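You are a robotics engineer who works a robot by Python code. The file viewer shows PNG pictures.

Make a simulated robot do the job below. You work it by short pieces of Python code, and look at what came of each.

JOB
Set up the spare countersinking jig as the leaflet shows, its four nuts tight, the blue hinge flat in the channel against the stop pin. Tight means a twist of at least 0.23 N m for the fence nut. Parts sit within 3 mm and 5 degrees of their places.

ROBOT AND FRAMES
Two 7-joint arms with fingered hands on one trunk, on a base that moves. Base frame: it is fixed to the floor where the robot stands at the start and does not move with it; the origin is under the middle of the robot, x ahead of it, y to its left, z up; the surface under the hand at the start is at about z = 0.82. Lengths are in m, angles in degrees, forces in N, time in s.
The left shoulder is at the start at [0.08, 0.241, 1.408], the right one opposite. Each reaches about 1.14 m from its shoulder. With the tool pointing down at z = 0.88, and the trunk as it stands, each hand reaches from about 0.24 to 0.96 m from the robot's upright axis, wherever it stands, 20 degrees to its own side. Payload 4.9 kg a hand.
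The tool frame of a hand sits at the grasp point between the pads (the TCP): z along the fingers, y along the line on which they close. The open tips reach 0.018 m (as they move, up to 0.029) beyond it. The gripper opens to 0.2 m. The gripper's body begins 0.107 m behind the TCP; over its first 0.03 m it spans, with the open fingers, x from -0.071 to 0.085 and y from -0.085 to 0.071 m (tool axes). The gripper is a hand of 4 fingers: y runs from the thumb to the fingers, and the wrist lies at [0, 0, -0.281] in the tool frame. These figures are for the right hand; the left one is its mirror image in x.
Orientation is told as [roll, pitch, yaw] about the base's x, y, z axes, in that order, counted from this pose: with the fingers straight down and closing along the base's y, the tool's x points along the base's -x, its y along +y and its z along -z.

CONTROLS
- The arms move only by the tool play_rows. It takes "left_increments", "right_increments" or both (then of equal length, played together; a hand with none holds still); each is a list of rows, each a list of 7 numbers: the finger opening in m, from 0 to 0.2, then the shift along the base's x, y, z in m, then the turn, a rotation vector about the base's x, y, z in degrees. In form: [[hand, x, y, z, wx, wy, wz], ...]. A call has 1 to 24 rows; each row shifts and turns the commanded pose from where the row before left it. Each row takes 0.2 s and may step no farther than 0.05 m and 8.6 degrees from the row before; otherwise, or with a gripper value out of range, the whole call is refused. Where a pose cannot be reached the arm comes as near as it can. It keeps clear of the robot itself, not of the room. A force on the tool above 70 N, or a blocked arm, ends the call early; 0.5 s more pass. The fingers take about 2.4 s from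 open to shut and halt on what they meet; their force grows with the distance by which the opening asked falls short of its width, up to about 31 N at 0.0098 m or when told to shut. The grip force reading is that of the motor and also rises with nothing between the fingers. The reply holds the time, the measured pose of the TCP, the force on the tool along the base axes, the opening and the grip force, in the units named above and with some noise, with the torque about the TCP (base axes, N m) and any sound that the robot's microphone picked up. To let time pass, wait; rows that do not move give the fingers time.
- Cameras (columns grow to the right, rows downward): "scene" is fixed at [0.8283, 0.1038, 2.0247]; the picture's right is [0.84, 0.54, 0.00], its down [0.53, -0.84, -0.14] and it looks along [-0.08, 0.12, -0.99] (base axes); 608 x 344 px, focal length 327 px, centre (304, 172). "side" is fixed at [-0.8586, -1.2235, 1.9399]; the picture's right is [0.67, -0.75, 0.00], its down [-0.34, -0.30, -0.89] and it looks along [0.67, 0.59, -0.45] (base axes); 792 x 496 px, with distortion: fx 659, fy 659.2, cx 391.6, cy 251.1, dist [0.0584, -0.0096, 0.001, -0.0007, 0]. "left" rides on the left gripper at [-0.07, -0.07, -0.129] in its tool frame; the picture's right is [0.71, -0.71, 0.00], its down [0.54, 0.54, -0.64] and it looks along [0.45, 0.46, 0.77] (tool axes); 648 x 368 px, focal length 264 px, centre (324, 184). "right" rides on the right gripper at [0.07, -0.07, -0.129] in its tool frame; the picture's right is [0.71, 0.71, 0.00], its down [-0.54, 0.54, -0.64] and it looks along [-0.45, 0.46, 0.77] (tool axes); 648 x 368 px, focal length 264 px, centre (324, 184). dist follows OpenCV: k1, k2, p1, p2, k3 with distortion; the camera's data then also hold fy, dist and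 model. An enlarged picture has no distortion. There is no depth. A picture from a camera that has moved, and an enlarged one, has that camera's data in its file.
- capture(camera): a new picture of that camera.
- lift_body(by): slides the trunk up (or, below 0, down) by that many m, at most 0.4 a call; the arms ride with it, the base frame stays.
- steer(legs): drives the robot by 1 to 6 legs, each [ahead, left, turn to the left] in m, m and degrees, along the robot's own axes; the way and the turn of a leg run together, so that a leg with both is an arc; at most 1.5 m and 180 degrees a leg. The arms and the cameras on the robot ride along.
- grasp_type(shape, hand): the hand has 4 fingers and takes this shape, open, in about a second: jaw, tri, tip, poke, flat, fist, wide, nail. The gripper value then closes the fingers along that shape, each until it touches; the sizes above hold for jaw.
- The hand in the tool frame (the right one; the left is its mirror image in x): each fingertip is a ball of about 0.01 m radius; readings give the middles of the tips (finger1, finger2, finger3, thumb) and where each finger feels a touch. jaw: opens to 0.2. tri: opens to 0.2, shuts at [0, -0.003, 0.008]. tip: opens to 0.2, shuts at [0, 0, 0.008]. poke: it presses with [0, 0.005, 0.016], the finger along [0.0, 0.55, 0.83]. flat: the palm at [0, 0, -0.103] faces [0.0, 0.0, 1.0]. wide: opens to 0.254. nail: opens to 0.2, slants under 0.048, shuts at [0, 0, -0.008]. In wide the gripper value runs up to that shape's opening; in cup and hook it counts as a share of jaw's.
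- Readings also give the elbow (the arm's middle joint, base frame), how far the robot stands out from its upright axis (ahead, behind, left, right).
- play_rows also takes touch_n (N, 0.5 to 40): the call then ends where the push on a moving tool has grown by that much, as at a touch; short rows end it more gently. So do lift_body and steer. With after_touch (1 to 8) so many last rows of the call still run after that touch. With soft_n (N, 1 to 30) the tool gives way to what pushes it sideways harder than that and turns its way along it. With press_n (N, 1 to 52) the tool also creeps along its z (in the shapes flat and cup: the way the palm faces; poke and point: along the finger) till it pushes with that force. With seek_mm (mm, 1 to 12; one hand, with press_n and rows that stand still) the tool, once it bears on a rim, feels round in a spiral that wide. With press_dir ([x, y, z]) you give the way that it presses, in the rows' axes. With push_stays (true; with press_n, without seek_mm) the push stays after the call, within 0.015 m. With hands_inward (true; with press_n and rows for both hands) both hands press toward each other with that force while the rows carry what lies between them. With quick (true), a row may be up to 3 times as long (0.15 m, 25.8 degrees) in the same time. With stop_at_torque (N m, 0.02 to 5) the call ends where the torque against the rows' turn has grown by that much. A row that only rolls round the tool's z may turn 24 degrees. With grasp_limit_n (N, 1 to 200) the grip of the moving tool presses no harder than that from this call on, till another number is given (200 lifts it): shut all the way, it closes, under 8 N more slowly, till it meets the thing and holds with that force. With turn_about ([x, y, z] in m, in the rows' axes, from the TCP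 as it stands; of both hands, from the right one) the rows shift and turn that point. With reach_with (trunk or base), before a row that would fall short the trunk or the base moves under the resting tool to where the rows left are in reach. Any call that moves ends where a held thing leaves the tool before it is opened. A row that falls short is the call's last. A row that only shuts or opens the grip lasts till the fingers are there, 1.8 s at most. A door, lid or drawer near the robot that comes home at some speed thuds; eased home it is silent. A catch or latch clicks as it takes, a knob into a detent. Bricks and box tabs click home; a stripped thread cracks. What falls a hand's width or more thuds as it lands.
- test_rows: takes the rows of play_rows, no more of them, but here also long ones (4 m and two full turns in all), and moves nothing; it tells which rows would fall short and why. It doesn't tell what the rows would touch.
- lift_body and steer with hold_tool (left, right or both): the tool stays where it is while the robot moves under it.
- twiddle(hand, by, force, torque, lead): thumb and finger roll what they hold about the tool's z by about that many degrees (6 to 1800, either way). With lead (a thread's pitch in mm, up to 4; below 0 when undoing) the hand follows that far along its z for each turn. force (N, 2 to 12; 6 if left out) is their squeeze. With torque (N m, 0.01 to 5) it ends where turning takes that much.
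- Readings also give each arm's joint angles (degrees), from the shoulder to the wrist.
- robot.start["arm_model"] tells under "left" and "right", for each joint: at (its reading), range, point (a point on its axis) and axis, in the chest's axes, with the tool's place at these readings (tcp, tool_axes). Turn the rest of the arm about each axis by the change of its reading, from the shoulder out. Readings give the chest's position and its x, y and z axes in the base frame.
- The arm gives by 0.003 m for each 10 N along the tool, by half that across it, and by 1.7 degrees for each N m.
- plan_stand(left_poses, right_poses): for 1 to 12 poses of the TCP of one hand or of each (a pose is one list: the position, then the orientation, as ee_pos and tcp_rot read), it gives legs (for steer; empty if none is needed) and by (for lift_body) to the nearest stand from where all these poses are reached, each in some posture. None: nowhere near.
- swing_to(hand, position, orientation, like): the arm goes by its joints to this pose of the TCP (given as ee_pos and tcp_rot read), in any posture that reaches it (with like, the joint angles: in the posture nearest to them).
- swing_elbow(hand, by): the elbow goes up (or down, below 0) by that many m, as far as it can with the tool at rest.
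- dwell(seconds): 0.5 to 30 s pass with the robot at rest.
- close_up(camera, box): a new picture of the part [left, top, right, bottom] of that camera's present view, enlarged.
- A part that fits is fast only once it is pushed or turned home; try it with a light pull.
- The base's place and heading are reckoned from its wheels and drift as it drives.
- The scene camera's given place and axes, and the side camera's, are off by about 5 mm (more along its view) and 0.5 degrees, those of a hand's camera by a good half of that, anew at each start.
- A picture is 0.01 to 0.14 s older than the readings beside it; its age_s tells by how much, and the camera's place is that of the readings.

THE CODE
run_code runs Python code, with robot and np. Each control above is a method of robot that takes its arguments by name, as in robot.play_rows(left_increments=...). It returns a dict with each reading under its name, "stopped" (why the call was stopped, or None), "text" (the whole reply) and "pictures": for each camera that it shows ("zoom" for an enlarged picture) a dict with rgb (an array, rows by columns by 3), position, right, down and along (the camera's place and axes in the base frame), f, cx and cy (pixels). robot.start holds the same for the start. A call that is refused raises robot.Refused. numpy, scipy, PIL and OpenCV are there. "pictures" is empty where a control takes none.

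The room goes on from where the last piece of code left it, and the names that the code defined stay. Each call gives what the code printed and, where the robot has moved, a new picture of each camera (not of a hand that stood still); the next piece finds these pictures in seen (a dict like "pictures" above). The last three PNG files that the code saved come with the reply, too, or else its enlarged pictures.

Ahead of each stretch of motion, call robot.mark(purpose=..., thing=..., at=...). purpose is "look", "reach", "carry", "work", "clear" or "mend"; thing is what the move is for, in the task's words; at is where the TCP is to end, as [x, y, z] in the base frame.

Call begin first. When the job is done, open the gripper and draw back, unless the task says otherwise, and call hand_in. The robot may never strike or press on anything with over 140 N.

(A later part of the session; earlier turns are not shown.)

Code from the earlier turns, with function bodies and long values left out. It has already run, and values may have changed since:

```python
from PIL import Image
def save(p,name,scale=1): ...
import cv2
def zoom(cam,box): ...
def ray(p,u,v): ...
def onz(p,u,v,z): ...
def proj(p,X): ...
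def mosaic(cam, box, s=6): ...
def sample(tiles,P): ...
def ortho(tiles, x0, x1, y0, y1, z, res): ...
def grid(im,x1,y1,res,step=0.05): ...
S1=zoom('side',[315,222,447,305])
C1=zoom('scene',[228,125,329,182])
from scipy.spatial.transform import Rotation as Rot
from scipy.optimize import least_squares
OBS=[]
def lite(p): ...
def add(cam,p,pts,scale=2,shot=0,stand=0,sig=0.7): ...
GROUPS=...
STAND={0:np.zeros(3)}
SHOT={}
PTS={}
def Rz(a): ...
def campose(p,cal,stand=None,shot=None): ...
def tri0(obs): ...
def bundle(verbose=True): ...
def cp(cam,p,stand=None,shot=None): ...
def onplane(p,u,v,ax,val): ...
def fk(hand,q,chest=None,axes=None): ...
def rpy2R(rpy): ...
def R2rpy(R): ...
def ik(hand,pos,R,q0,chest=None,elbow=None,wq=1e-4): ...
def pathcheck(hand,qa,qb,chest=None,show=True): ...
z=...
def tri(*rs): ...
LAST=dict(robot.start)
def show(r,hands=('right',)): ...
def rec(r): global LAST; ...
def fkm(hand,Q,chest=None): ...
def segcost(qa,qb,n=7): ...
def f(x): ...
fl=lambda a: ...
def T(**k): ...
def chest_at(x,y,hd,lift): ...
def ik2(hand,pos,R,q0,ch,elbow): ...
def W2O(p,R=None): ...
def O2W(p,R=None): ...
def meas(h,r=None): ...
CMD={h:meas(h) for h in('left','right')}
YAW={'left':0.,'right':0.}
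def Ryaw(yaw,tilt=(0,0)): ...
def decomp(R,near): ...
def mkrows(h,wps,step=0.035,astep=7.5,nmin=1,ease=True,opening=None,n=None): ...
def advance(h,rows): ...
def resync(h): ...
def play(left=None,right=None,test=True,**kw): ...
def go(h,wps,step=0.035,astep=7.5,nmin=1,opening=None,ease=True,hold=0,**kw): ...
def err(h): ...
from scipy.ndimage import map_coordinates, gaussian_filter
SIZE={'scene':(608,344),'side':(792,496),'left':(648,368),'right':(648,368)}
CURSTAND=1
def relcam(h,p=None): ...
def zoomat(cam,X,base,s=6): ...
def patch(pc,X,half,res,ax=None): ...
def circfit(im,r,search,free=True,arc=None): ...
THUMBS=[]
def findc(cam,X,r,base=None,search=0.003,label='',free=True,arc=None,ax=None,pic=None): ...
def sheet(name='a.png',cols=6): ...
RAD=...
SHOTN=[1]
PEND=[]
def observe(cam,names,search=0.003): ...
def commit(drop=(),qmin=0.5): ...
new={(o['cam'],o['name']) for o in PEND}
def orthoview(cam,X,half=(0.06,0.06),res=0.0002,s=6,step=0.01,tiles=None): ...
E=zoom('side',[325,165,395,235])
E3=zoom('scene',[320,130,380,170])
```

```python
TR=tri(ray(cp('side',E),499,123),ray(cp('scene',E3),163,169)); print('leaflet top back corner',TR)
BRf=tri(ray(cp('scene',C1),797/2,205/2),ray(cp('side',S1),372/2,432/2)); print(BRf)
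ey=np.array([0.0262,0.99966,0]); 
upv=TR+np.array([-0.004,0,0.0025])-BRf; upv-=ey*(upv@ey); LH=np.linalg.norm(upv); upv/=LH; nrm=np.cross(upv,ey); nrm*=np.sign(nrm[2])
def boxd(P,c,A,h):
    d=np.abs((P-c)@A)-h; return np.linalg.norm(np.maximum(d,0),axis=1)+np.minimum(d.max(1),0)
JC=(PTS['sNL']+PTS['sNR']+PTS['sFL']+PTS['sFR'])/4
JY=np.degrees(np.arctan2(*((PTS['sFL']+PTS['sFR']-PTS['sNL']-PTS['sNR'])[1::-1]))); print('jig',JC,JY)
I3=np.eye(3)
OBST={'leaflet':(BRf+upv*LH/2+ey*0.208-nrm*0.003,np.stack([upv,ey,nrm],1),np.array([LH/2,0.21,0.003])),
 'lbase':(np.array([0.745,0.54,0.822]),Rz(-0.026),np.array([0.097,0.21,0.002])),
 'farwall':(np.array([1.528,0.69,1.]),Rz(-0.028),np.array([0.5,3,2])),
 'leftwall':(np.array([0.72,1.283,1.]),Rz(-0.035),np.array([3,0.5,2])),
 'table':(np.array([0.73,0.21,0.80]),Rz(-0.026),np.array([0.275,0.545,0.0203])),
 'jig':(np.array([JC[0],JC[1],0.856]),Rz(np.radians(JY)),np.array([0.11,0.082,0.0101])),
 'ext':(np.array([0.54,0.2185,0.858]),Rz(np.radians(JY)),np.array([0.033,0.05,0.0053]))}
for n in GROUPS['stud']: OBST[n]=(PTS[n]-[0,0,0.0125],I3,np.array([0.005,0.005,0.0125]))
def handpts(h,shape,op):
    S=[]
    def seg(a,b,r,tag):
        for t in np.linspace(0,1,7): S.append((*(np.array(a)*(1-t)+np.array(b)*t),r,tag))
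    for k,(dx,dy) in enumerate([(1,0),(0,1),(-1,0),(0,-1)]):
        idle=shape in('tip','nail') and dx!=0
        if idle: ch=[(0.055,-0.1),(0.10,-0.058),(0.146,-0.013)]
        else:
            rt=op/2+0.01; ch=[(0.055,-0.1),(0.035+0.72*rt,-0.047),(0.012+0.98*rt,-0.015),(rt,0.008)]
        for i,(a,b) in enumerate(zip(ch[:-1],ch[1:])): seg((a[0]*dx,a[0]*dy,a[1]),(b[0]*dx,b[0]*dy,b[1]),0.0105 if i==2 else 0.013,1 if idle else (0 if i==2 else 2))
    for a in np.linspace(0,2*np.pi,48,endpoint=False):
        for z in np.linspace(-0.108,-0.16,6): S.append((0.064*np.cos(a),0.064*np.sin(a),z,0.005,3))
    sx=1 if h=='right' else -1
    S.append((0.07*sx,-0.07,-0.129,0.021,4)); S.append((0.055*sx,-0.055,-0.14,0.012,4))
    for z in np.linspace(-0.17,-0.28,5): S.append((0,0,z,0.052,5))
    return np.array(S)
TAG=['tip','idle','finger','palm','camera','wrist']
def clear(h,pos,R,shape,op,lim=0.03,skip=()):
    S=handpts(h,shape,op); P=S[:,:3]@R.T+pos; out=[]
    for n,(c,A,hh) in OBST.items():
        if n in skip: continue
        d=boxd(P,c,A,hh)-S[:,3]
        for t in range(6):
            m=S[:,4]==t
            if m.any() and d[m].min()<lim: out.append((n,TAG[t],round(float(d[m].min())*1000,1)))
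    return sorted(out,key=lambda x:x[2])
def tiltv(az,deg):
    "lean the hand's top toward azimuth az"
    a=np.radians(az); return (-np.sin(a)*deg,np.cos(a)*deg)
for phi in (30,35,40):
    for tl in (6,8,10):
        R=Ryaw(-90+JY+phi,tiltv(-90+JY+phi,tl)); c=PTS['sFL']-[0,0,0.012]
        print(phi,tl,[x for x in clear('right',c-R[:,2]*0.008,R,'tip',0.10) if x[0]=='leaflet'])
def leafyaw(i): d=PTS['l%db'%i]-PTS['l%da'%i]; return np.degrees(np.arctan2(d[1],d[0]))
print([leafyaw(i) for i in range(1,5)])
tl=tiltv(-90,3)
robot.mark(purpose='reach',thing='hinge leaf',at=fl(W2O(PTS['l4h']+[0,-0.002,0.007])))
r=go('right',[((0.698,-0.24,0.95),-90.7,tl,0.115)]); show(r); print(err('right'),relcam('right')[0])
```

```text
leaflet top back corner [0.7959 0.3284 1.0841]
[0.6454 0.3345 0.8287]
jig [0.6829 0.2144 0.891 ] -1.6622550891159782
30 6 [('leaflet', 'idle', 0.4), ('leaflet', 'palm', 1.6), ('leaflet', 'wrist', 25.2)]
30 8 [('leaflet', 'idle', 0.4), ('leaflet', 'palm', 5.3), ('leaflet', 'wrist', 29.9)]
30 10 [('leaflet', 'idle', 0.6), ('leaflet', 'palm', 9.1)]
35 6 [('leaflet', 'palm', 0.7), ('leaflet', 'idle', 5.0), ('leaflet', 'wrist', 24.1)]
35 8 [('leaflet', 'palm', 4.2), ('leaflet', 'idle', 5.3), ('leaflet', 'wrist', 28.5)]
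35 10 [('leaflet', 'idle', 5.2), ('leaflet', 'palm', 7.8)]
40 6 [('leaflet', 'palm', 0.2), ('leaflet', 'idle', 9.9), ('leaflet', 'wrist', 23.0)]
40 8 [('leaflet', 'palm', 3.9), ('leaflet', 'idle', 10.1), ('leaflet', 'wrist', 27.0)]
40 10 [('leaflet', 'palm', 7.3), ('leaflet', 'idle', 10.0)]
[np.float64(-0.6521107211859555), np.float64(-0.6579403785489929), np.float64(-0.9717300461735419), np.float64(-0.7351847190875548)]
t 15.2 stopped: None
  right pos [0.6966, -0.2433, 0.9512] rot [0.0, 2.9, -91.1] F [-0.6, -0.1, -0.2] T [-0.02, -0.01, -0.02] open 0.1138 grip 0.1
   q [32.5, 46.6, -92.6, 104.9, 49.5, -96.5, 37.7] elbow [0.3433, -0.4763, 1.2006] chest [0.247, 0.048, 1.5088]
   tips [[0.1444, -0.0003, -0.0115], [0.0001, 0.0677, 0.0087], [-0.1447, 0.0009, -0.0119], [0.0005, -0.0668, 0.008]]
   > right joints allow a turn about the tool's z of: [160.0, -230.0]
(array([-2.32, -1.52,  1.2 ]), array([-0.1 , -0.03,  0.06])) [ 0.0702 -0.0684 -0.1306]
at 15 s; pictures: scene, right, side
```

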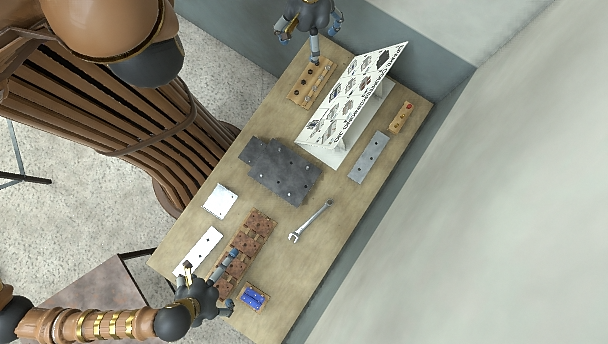

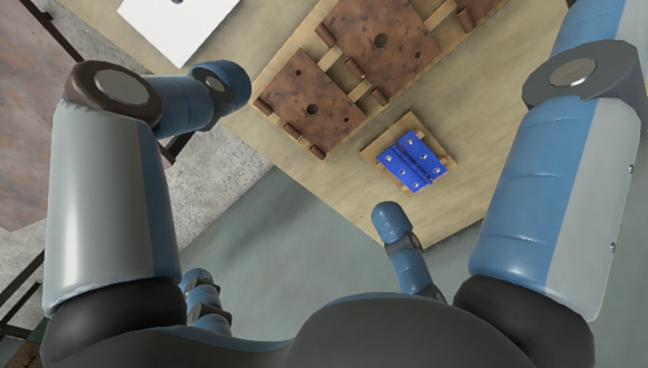

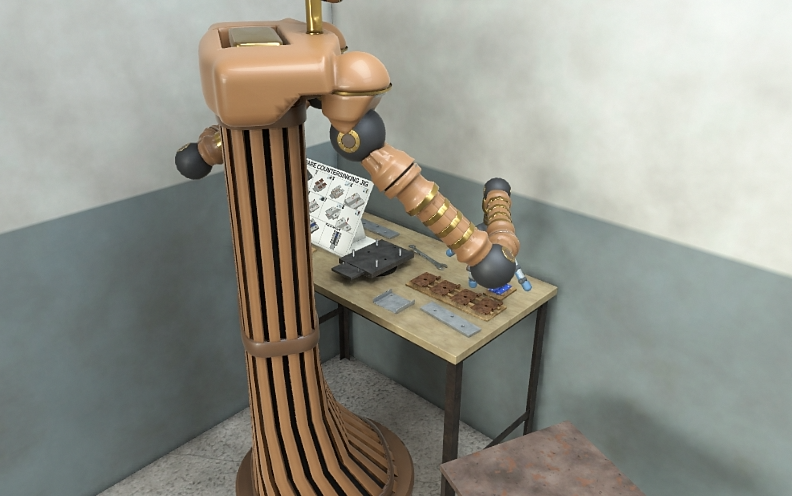

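```python
observe('right',['l4h','l4a','l4b','l3h','l3a','l3b'],search=0.004)
PTS['tR']=PTS['tL']+[-0.002,-0.0754,0]; RAD['tR']=RAD['tL']=0.0037; GROUPS['tray']=['tL','tR']
observe('scene',['b1','b2','b3','tR','l2h','l2a','l2b','l1a','l3h','l3b'],search=0.004)
sheet()
commit()
sol=bundle()
print({k:(np.round(v[:3]*1000,2).tolist(),np.round(np.degrees(v[3:]),3).tolist()) for k,v in SHOT.items()})
MOUNT={'right':np.array([0.07,-0.07,-0.129]),'left':np.array([-0.07,-0.07,-0.129])}
def camR(h):
    t=MOUNT[h]; s=1 if h=='right' else -1
    al=np.array([-0.4545*s,0.4555,0.7655]); al/=np.linalg.norm(al); rt=np.array([0.7079,0.7063*s,0]); rt-=al*(rt@al); rt/=np.linalg.norm(rt)
    return np.stack([rt,np.cross(al,rt),al],1)
def tcpcam(h,p=None):
    "TCP pose (odometry frame) from the hand camera's given pose"
    p=p or robot.capture(camera=h)['pictures'][h]
    o,Rc=campose(p,np.zeros(6)); R=Rc@camR(h).T
    return o-R@MOUNT[h],R
P,R=tcpcam('right'); print(P,R2rpy(R),CMD['right'][0],R2rpy(CMD['right'][1]),meas('right')[0])
```

```text
right l4h d mm [-1.66 -3.17] r 5.66 q 0.54
right l4a d mm [-1.57 -3.08] r 2.69 q 0.93
right l4b d mm [-1.47 -3.16] r 2.62 q 0.76
right l3h d mm [-1.49 -2.88] r 5.67 q 0.83
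right l3b d mm [-1.39 -2.99] r 2.68 q 0.93
scene b1 d mm [0.66 0.45] r 5.93 q 0.99
scene b2 d mm [0.73 0.14] r 5.69 q 1.0
scene b3 d mm [ 1.53 -2.1 ] r 5.58 q 0.49
scene tR d mm [ 0.83 -0.54] r 3.78 q 1.0
scene l2h d mm [ 0.06 -0.2 ] r 5.67 q 0.99
scene l2a d mm [-0.07 -0.18] r 2.67 q 1.0
scene l2b d mm [ 0.06 -0.12] r 2.57 q 1.0
scene l1a d mm [-0.14 -0.09] r 2.64 q 1.0
scene l3h d mm [ 0.14 -0.1 ] r 5.6 q 1.0
scene l3b d mm [ 0.01 -0.15] r 2.55 q 1.0
rms 0.2555037007746408 bad []
scene [ 0.24 -1.09 -8.55] [0.275 0.201 0.341]
side [-1.  -1.6 -0.3] [ 0.066  0.128 -0.127]
left [ 1.11 -1.81  0.48] [ 0.142 -0.014 -0.02 ]
right [ 0.79 -0.98 -0.69] [-0.027 -0.147  0.112]
stand 1 [-2.3682 -4.1623] 0.489246885154756
{'plate': np.float64(0.8665), 'stud': np.float64(0.8913), 'leaf': np.float64(0.8384), 'bar': np.float64(0.8303), 'nut': np.float64(0.8363), 'wash': np.float64(0.8379), 'hinge': np.float64(0.8382), 'table': np.float64(0.8207), 'pin': np.float64(0.8736), 'ext': np.float64(0.8637), 'rack': np.float64(0.8273), 'q': np.float64(0.8278), 'tray': np.float64(0.8224)}
{('left', 0): ([-0.09, 0.1, 0.07], [0.04, 0.022, 0.018]), ('right', 0): ([0.19, -0.19, 0.03], [-0.048, -0.057, -0.033]), ('left', 1): ([-0.08, 0.07, -0.04], [0.015, 0.027, -0.006]), ('left', 3): ([0.04, -0.25, -0.06], [-0.082, -0.015, -0.011]), ('right', 2): ([-0.11, 0.13, 0.11], [0.048, 0.025, 0.0]), ('right', 6): ([0.06, 0.11, -0.15], [0.024, -0.001, 0.013])}
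[ 0.6979 -0.2433  0.9527] [ -0.0735   2.899  -91.2005] [ 0.6989 -0.2418  0.95  ] [ -0.0367   2.9998 -91.1586] [ 0.6966 -0.2433  0.9512]
at 15 s; pictures: a.png
```

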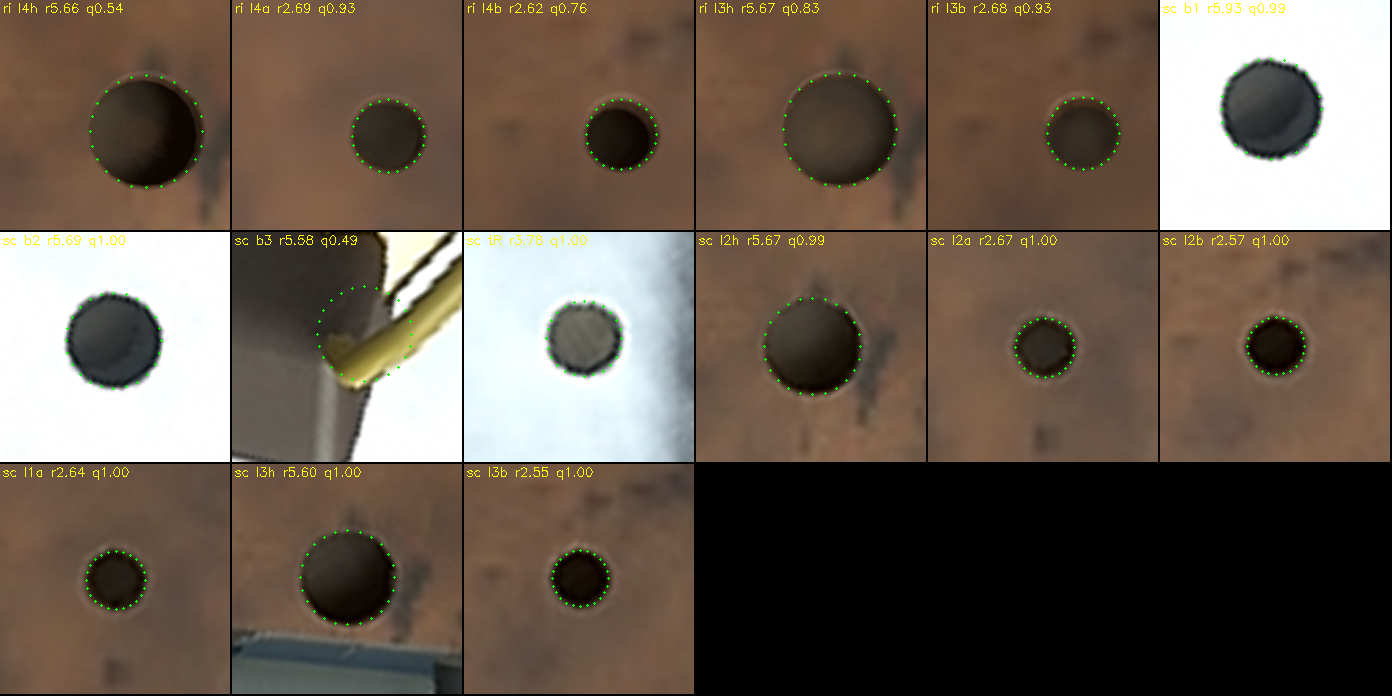

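```python
def resync(h):
    CMD[h]=tcpcam(h); YAW[h]=decomp(O2W(*CMD[h])[1],YAW[h])[0]
def now(h): return O2W(*tcpcam(h))
def err(h):
    p,R=tcpcam(h); return np.round((p-CMD[h][0])*1000,2),np.round(np.degrees(Rot.from_matrix(R@CMD[h][1].T).as_rotvec()),2)
def tcp_for(c,yaw,tilt,dz=0.008): return np.asarray(c)-Ryaw(yaw,tilt)[:,2]*dz
resync('right'); resync('left')
yaw=-90+leafyaw(4); tl=tiltv(-90,3)
c=PTS['l4h']+[0,-0.002,-0.001]; g=tcp_for(c,yaw,tl)
r=go('right',[(g+[0,0,0.03],yaw,tl,0.104),(g,yaw,tl,0.104)],step=0.025,touch_n=None) if False else go('right',[(g+[0,0,0.03],yaw,tl,0.104),(g,yaw,tl,0.104)],step=0.025)
show(r); print(err('right'))
observe('right',['l4h','l4a','l4b','l3b'],search=0.004); sheet()
Zs=zoom('side',[455,270,530,325]); save(Zs,'b.png',1)
```

```text
t 16.8 stopped: None
  right pos [0.6954, -0.2537, 0.8439] rot [-0.1, 2.9, -91.1] F [0.0, -0.6, 0.0] T [0.02, -0.04, -0.03] open 0.1037 grip 0.1
   q [33.8, 42.3, -98.1, 93.8, 44.4, -85.8, 31.8] elbow [0.3283, -0.4557, 1.1748] chest [0.2469, 0.0481, 1.509]
   tips [[0.1459, -0.0007, -0.0129], [0.0001, 0.0622, 0.0077], [-0.1463, -0.0002, -0.0126], [0.0004, -0.0605, 0.0081]]
   > right_touch: [-, [0.0003, 0.0561, 0.0149], -, -]
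   > right joints allow a turn about the tool's z of: [170.0, -230.0]
(array([ 0.43, -0.56, -2.62]), array([-0.12,  0.08,  0.19]))
right l4h d mm [-0.85  1.74] r 5.44 q 0.62
right l4a d mm [-0.28  1.44] r 2.68 q 0.88
right l4b d mm [-1.41  1.47] r 2.52 q 0.71
right l3b d mm [-1.58 -0.09] r 2.46 q 0.86
at 17 s; pictures: scene, right, side, a.png, b.png
```

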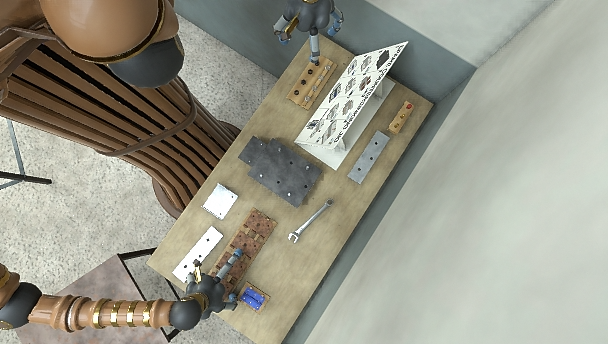

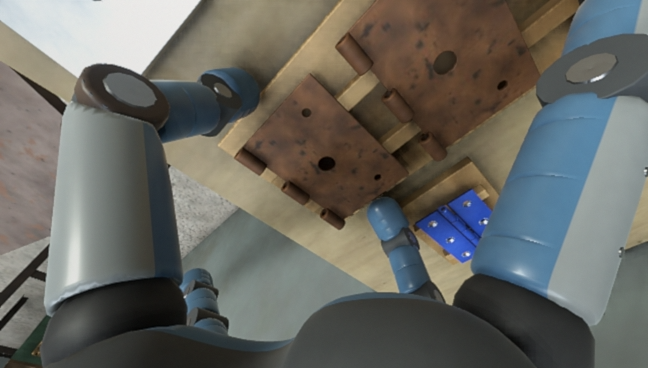

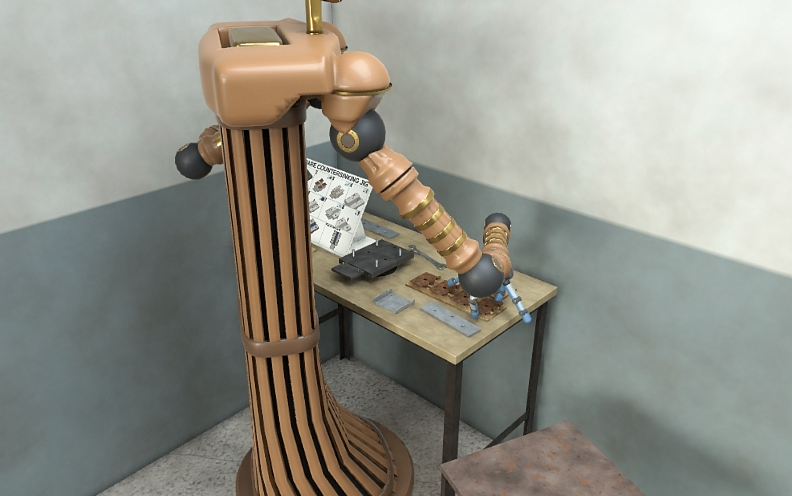

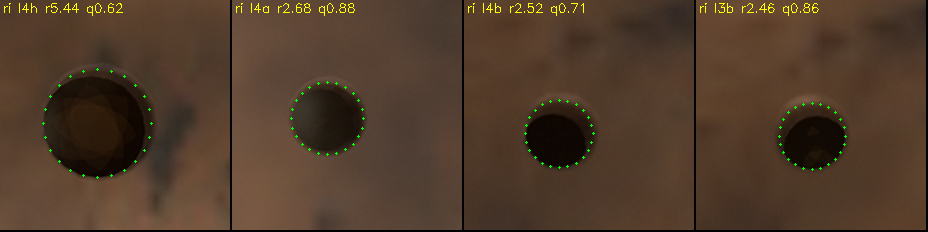

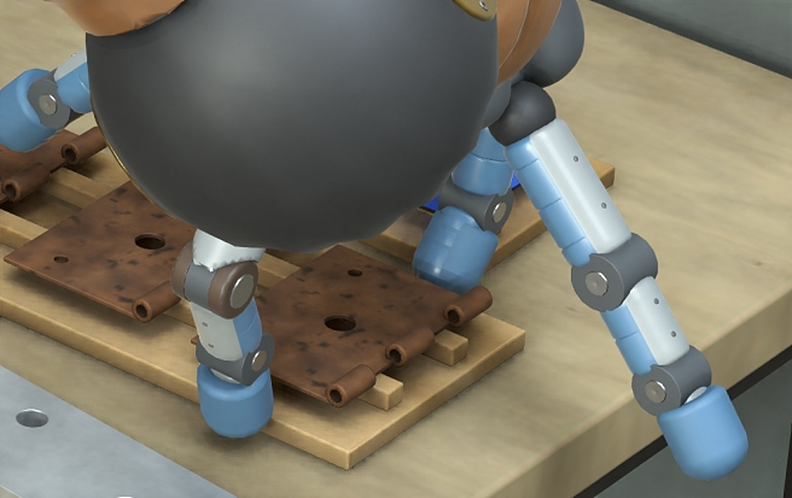

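```python
old=[dict(o) for o in PEND]; PEND.clear()
print('earlier',old[0]['pic']['position'],old[0]['pic']['age_s'],[(round(o['u'],1),round(o['v'],1),o['pic']['cx'],o['pic']['cy']) for o in old[:2]])
print('reply',LAST['pictures']['right']['position'],'seen',seen['right']['position'])
print('CMD',CMD['right'][0],'reading',meas('right')[0],'cam',tcpcam('right')[0])
for i in range(3):
    r=rec(robot.dwell(seconds=0.5))
    p=robot.capture(camera='right')['pictures']['right']
    z=zoom('right',[280,130,388,191]); f=findc('right',PTS['l4h'],0.0057,p,0.004,'h',pic=z)
    print(r['t'],'reading',r['right_ee_pos'],'cam',tcpcam('right',p)[0],R2rpy(tcpcam('right',p)[1]),'uv',f['uv'],z['position'],r['right_joint angles'],r['chest position'],r.get('right_touch'))
THUMBS.clear(); save(z,'a.png',2)
```

```text
earlier [ 0.6286 -0.1899  0.9753] 0.114 [(np.float64(329.9), np.float64(169.2), 313.2, 289.3), (np.float64(332.6), np.float64(171.0), 437.3, 597.6)]
Traceback (most recent call last):
  File "code30", line 4, in <module>
    print('reply',LAST['pictures']['right']['position'],'seen',seen['right']['position'])
                  ~~~~~~~~~~~~~~~~^^^^^^^^^
KeyError: 'right'
at 17 s; pictures: none, as the robot has not moved
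```

```python
print('seen',seen['right']['position'] if 'right' in seen else None)
print('CMD',CMD['right'][0],'reading',meas('right')[0],'cam',tcpcam('right')[0])
for i in range(3):
    if i: r=rec(robot.dwell(seconds=0.5))
    r=LAST
    p=robot.capture(camera='right')['pictures']['right']
    z=zoom('right',[280,130,388,191]); f=findc('right',PTS['l4h'],0.0057,p,0.004,'h',pic=z)
    print(r['t'],'reading',r['right_ee_pos'],'cam',tcpcam('right',p)[0],R2rpy(tcpcam('right',p)[1]),'uv',f['uv'],z['position'],r['right_joint angles'],r['chest position'],r.get('right_touch'))
THUMBS.clear(); save(z,'a.png',2)
```

```text
seen [ 0.6286 -0.1899  0.9753]
CMD [ 0.6967 -0.2541  0.8454] reading [ 0.6954 -0.2537  0.8439] cam [ 0.6971 -0.2547  0.8428]
16.8 reading [0.6954, -0.2537, 0.8439] cam [ 0.6971 -0.2547  0.8428] [ -0.1189   2.8779 -91.1214] uv [280.2712 205.8439] [ 0.6286 -0.1899  0.9753] [33.8, 42.3, -98.1, 93.8, 44.4, -85.8, 31.8] [0.2469, 0.0481, 1.509] [None, [0.0003, 0.0561, 0.0149], None, None]
17.3 reading [0.6953, -0.2539, 0.8441] cam [ 0.697  -0.2548  0.8429] [ -0.0664   2.8531 -91.1399] uv [278.8137 205.6567] [ 0.6284 -0.1899  0.9753] [33.9, 42.3, -98.2, 93.8, 44.3, -85.8, 31.8] [0.2469, 0.0481, 1.5089] [None, [-0.0002, 0.0557, 0.0152], None, None]
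17.8 reading [0.6953, -0.2539, 0.8442] cam [ 0.6971 -0.2549  0.843 ] [ -0.0707   2.8487 -91.1405] uv [278.3777 205.3599] [ 0.6285 -0.19    0.9754] [33.9, 42.4, -98.2, 93.8, 44.3, -85.8, 31.8] [0.2469, 0.0481, 1.5089] None
at 18 s; pictures: scene, side, a.png
```

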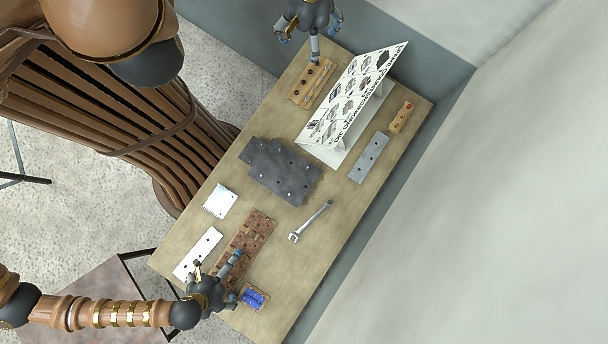

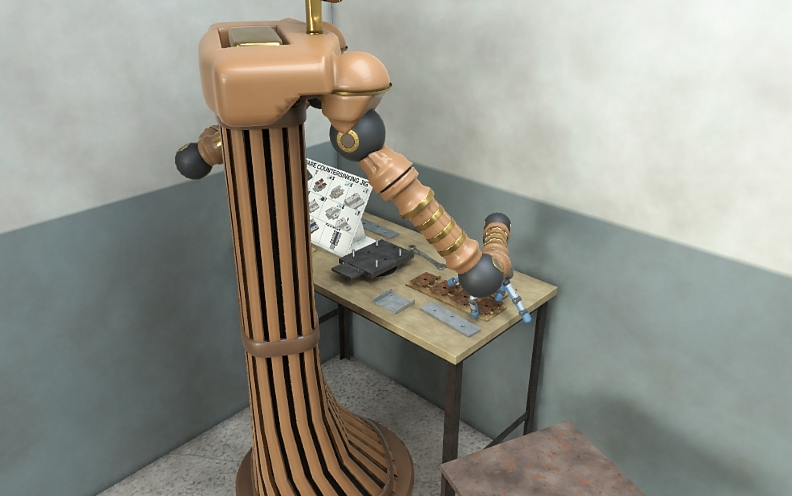

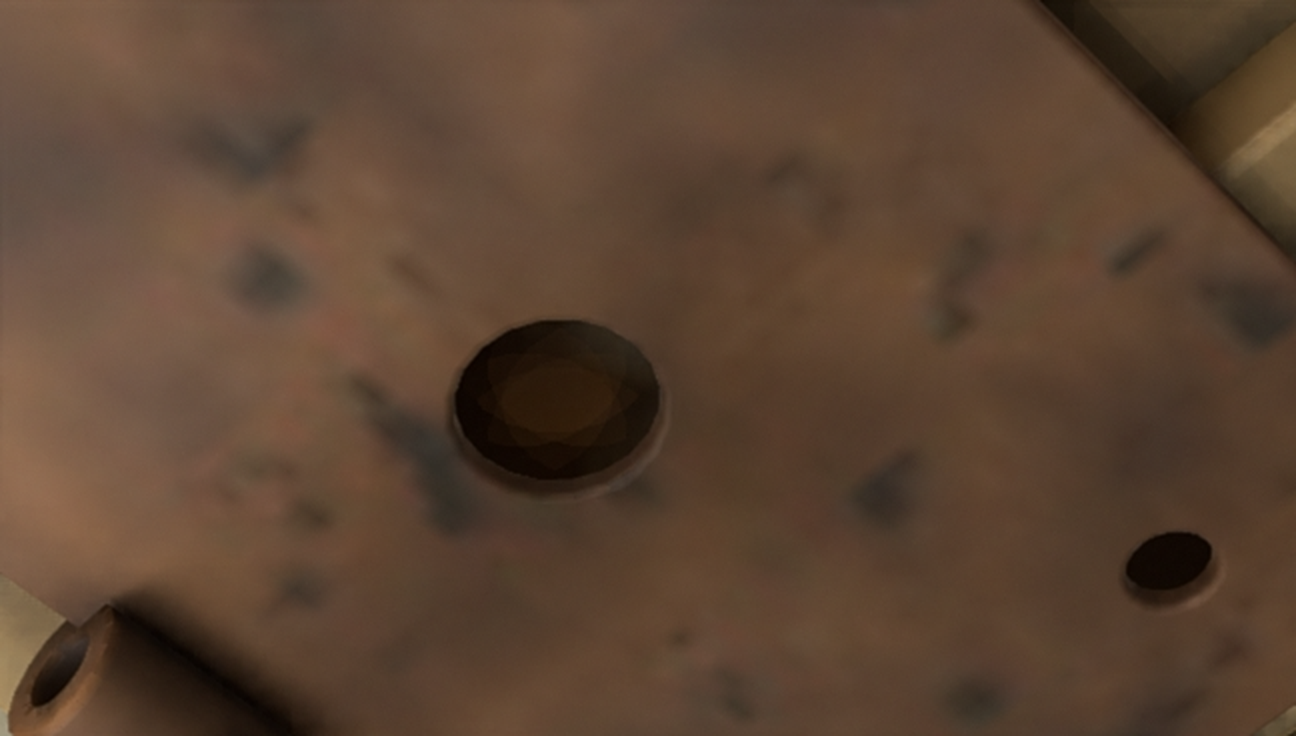

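```python
def circfit(im,r,search,free=True,arc=None,lens=None):
    f=gaussian_filter(im.astype(float),(1.3,1.3,0)); gy,gx=np.gradient(f,axis=(0,1))
    th=np.linspace(0,2*np.pi,72,endpoint=False); az=np.degrees(np.arctan2(-np.cos(th),-np.sin(th)))
    if arc is not None: m=np.abs((az-arc[0]+180)%360-180)<=arc[1]; th=th[m]; az=az[m]
    c,s=np.cos(th),np.sin(th); c0=(im.shape[0]-1)/2
    def dr(a):
        if lens is None: return np.zeros_like(a)
        al=np.radians(a-lens[0]); return np.sqrt(r*r-(lens[1]*np.sin(al))**2)-lens[1]*np.abs(np.cos(al))-r
    D=dr(az)
    def rad(cx,cy,rr):
        xs=cx[...,None]+(rr+D)*c; ys=cy[...,None]+(rr+D)*s
        return np.sqrt(sum((map_coordinates(gx[...,k],[ys,xs],order=1)*c+map_coordinates(gy[...,k],[ys,xs],order=1)*s)**2 for k in range(3)))
    g=np.arange(-search,search+.1,1.0); CX,CY=np.meshgrid(c0+g,c0+g)
    sc_=np.sqrt(rad(CX,CY,r)).mean(-1); i=np.unravel_index(sc_.argmax(),sc_.shape); cx,cy,rr=CX[i],CY[i],r
    for it,wd in enumerate((4,3,2.5)):
        ds=np.arange(-wd,wd+.01,0.25); M=np.stack([rad(np.array(cx),np.array(cy),rr+d) for d in ds]); k=M.argmax(0)
        ok=(k>0)&(k<len(ds)-1); e=rr+ds[k]+D; px,py=(cx+e*c)[ok],(cy+e*s)[ok]; w=np.sqrt(np.minimum(M.max(0)[ok]/np.median(M.max(0)),1))
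        if ok.sum()<8: return np.array([cx,cy]),rr,0,np.stack([cx+(rr+D)*c,cy+(rr+D)*s],1)
        so=least_squares(lambda x:np.r_[w*(np.hypot(px-x[0],py-x[1])-x[2]-D[ok]),(x[2]-r)*(0.5 if free else 20)],[cx,cy,rr],loss='cauchy',f_scale=0.7); cx,cy,rr=so.x
    return np.array([cx,cy]),rr,float((np.abs(np.hypot(px-cx,py-cy)-rr-D[ok])<1).sum()/len(th)),np.stack([cx+(rr+D)*c,cy+(rr+D)*s],1)
def findc(cam,X,r,base=None,search=0.003,label='',free=True,arc=None,ax=None,pic=None,thick=0):
    base=base or robot.capture(camera=cam)['pictures'][cam]
    z=pic or zoomat(cam,X,base)
    if z is None: return None
    ex,ey=(np.array([1.,0,0]),np.array([0,1.,0])) if ax is None else ax; ez=np.cross(ex,ey)
    X=np.asarray(X)-ez*thick/2
    pc=cp(cam,z); v=X-pc['position']; dist=np.linalg.norm(v); res=max(0.0001,0.5*dist/pc['f'],r/60); half=r+search+8*res+0.001
    half=np.ceil(half/res)*res; vaz=np.degrees(np.arctan2(v@ey,v@ex))
    lens=(vaz,thick/2*np.hypot(v@ex,v@ey)/abs(v@ez)/res) if thick else None
    if arc=='near': arc=(vaz+180,95)
    elif arc=='far': arc=(vaz,100)
    im=patch(pc,X,half,res,ax); c,rr,ql,E_=circfit(im,r/res,int(search/res),free,arc,lens)
    c0=(im.shape[0]-1)/2
    Y=X-(c[1]-c0)*res*ex-(c[0]-c0)*res*ey+ez*thick/2; uv=proj(pc,Y)
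    k=230/im.shape[0]; t=cv2.resize(im,(230,230),interpolation=cv2.INTER_CUBIC); t=np.clip(t*min(3,200/max(1,np.percentile(t,99))),0,255).astype(np.uint8)
    for e in E_[::3]: cv2.circle(t,(int((e[0]+.5)*k),int((e[1]+.5)*k)),1,(0,255,0),-1)
    cv2.putText(t,'%s %s r%.2f q%.2f'%(cam[0:2],label,rr*res*1000,ql),(2,12),0,0.42,(255,0,255),1); THUMBS.append(t)
    return dict(X=Y,r=rr*res,q=ql,uv=uv,pic=z,pc=pc,cam=cam)
THICK={n:0.0017 for n in GROUPS['leaf']}
for n in GROUPS['leaf']: RAD[n]=0.0056 if n.endswith('h') else 0.0026
def observe(cam,names,search=0.003,quiet=False):
    base=robot.capture(camera=cam)['pictures'][cam]; SHOTN[0]+=1; out={}
    for n in names:
        f=findc(cam,PTS[n],RAD[n],base,search,n,thick=THICK.get(n,0))
        if f is None: continue
        out[n]=f; pic=lite(f['pic'])
        if cam in('left','right'):  # mean of the two noisy poses
            pic['position']=np.array(pic['position'])+(meas(cam)[0]-tcpcam(cam,base)[0])/2
        PEND.append(dict(cam=cam,pic=pic,name=n,u=f['uv'][0],v=f['uv'][1],shot=SHOTN[0],stand=CURSTAND,sig=0.6 if cam in('scene','side') else max(0.6,0.00008*f['pic']['f']/np.linalg.norm(f['pc']['position']-PTS[n])),q=f['q']))
        if not quiet: print(cam,n,'d mm',np.round((f['X']-PTS[n])[:2]*1000,2),'r',round(f['r']*1000,2),'q',round(f['q'],2))
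    return out
SHOTSIG=(0.0009,np.radians(0.06))
observe('right',['l4h','l4a','l4b','l3b','l3h','l3a'],search=0.004); sheet(); commit(); sol=bundle()
print({k:(np.round(v[:3]*1000,2).tolist(),np.round(np.degrees(v[3:]),3).tolist()) for k,v in SHOT.items()})
robot.mark(purpose='reach',thing='hinge leaf',at=fl(CMD['right'][0]))
r=play(right=[[0.104,0,0,0.003,0,0,0],[0.07,0,0,0,0,0,0],[0.07,0,0,0,0,0,0]],grasp_limit_n=20); show(r)
```

```text
right l4h d mm [-0.89  1.35] r 5.51 q 0.92
right l4a d mm [-0.31  1.14] r 2.66 q 0.58
right l4b d mm [-1.41  1.09] r 2.6 q 0.96
right l3b d mm [-1.53 -0.37] r 2.6 q 0.94
right l3h d mm [-1.1 -0.2] r 5.61 q 0.86
rms 0.2569775494716684 bad []
scene [ 0.72 -1.23 -8.72] [0.281 0.196 0.311]
side [-0.29 -1.08 -2.28] [ 0.06   0.104 -0.132]
left [ 1.1  -1.56  1.17] [ 0.132  0.001 -0.003]
right [ 0.82 -0.47 -0.14] [ 0.051 -0.134  0.103]
stand 1 [-2.3081 -4.4074] 0.5022190622973077
{'plate': np.float64(0.8654), 'stud': np.float64(0.8903), 'leaf': np.float64(0.8373), 'bar': np.float64(0.8292), 'nut': np.float64(0.8352), 'wash': np.float64(0.8368), 'hinge': np.float64(0.837), 'table': np.float64(0.8196), 'pin': np.float64(0.8726), 'ext': np.float64(0.8627), 'rack': np.float64(0.8261), 'q': np.float64(0.8267), 'tray': np.float64(0.8213)}
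{('left', 0): ([-0.14, 0.34, 0.27], [0.014, 0.002, 0.007]), ('right', 0): ([0.52, -0.56, -0.1], [-0.018, -0.019, -0.01]), ('left', 1): ([-0.35, 0.15, -0.19], [0.002, 0.012, -0.004]), ('left', 3): ([0.04, -0.65, -0.26], [-0.022, -0.003, -0.003]), ('right', 2): ([-0.33, 0.32, 0.11], [0.018, 0.006, -0.004]), ('right', 6): ([-0.06, 0.56, -1.05], [0.008, 0.001, 0.02]), ('right', 9): ([0.34, -0.25, 0.99], [0.005, 0.002, -0.016])}
t 19.9 stopped: stopped in row 3 (right hand): the held thing left the tool; the commanded pose is now the measured one
  right pos [0.6959, -0.2542, 0.8491] rot [-0.6, 2.8, -91.1] F [0.3, -0.6, 4.1] T [0.0, 0.13, 0.02] open 0.07 grip 0.1
   q [33.7, 42.6, -97.8, 94.2, 44.8, -86.7, 32.0] elbow [0.3304, -0.4594, 1.1743] chest [0.2471, 0.0482, 1.5089]
   tips [[0.1459, -0.0007, -0.0129], [-0.0001, 0.0449, 0.0073], [-0.1463, -0.0002, -0.0126], [-0.0012, -0.0491, 0.009]]
   > left_mean force: [0.03, 0.25, 0.05]
   > right_mean force: [0.07, -0.05, 2.96]
   > right_touch: [-, [-0.0064, 0.0437, 0.0199], -, [-0.0035, -0.05, 0.0202]]
   > right joints allow a turn about the tool's z of: [170.0, -230.0]
   > stopped in row 3 (right hand): the held thing left the tool; the commanded pose is now the measured one
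at 20 s; pictures: scene, right, side, a.png
```

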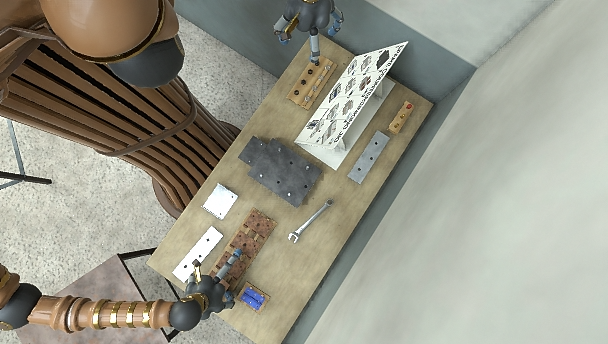

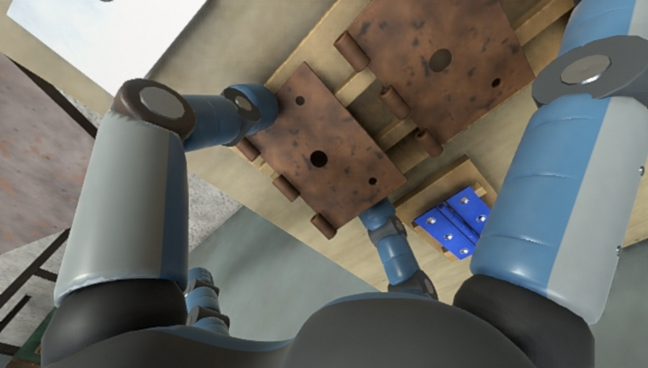

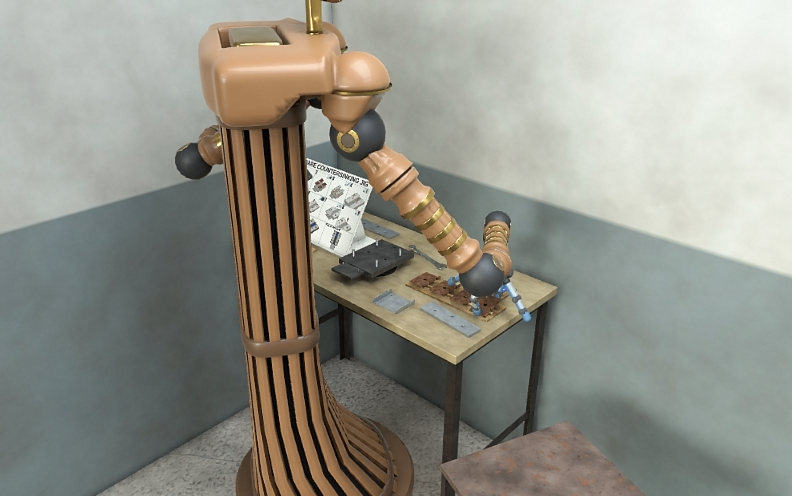

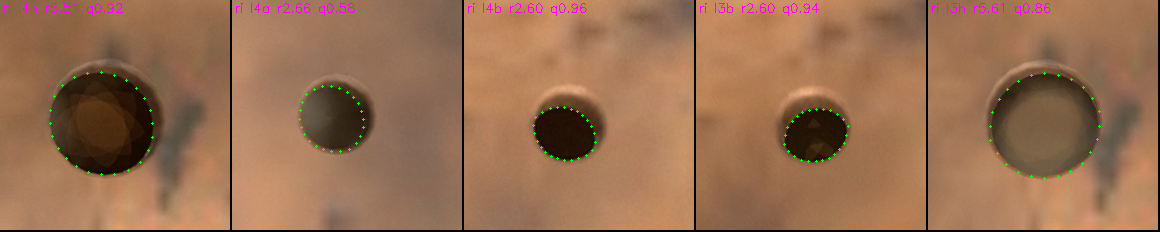

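```python
save(zoom('side',[462,285,512,320]),'a.png',1.5)
save(zoom('right',[200,50,440,260]),'b.png',2)
base=robot.capture(camera='right')['pictures']['right']
print(now('right')[0])
```

```text
[ 0.6963 -0.2535  0.8494]
at 20 s; pictures: a.png, b.png
```

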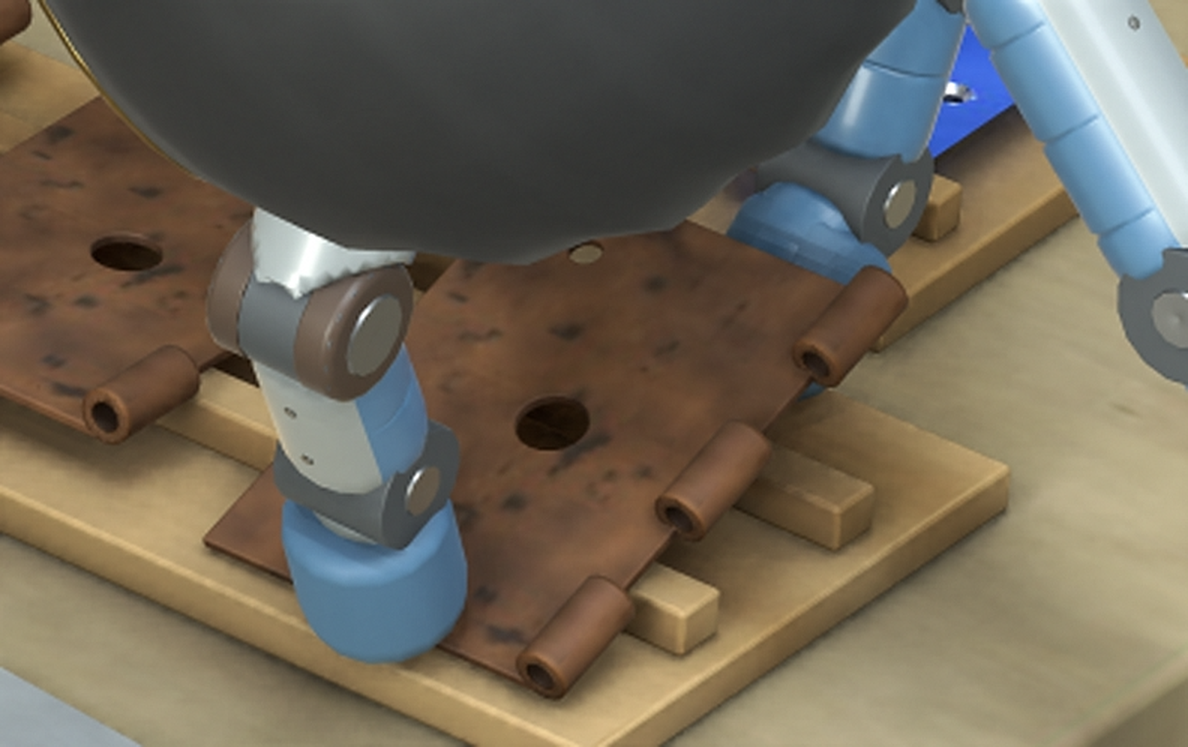

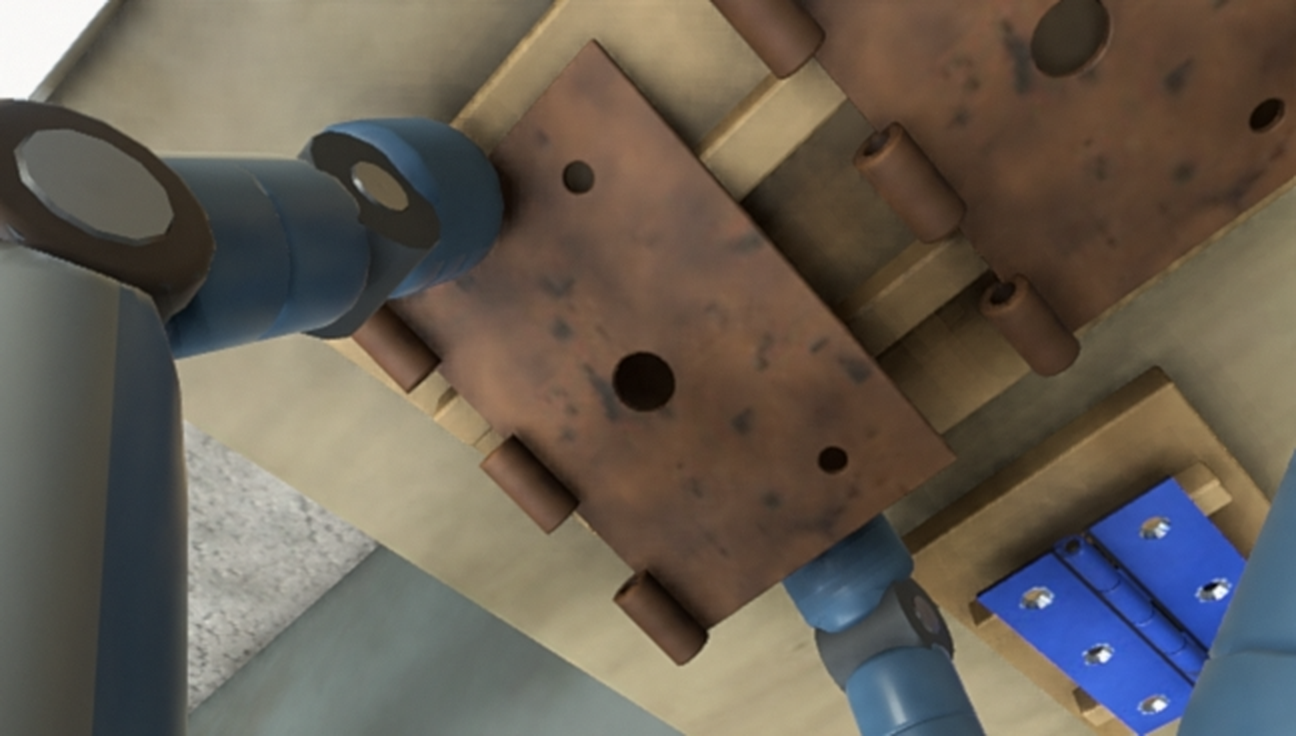

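```python
robot.mark(purpose='mend',thing='hinge leaf (let it settle back on the rails)',at=fl(CMD['right'][0]+[0,0,0.001]))
r=play(right=[[0.078,0,0,0.0005,0,0,0],[0.086,0,0,0.0005,0,0,0],[0.094,0,0,0,0,0,0],[0.102,0,0,0,0,0,0],[0.106,0,0,0,0,0,0],[0.106,0,0,0,0,0,0]]); show(r)
def tipsoverlay(h,box,name,radii=(0.010,0.0125),cam=None,scale=2):
    cam=cam or h
    z=zoom(cam,box); pc=cp(cam,z); P,R=now(h); im=cv2.resize(z['rgb'].astype(np.uint8),None,fx=scale,fy=scale,interpolation=cv2.INTER_CUBIC)
    im=np.clip(im*1.3,0,255).astype(np.uint8)
    for t in LAST[h+'_fingertips']:
        C=P+R@np.array(t); d=C-pc['position']; d/=np.linalg.norm(d); a=np.cross(d,[0,0,1.]); a/=np.linalg.norm(a); b=np.cross(d,a)
        for rr,col in zip(radii,((0,255,0),(255,0,0))):
            for th in np.linspace(0,6.28,40):
                u,v=proj(pc,C+rr*(a*np.cos(th)+b*np.sin(th)))*scale; cv2.circle(im,(int(u),int(v)),1,col,-1)
    Image.fromarray(im).save(name)
tipsoverlay('right',[180,50,440,260],'a.png')
tipsoverlay('right',[462,285,532,330],'b.png',cam='side')
```

```text
t 22.7 stopped: None
  right pos [0.6954, -0.2542, 0.8482] rot [-0.5, 2.8, -91.1] F [0.7, -0.5, 0.0] T [0.01, -0.01, 0.01] open 0.105 grip 0.3
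   q [33.8, 42.5, -97.9, 94.2, 44.6, -86.5, 32.0] elbow [0.3294, -0.4574, 1.175] chest [0.2469, 0.0481, 1.5089]
   tips [[0.1459, -0.0007, -0.0129], [0.0008, 0.0628, 0.008], [-0.1463, -0.0002, -0.0126], [0.0005, -0.0616, 0.0089]]
   > left_mean force: [-0.03, -0.21, -0.02]
   > right_mean force: [-0.26, -0.07, 0.14]
   > right joints allow a turn about the tool's z of: [170.0, -230.0]
at 23 s; pictures: scene, right, side, a.png, b.png
```

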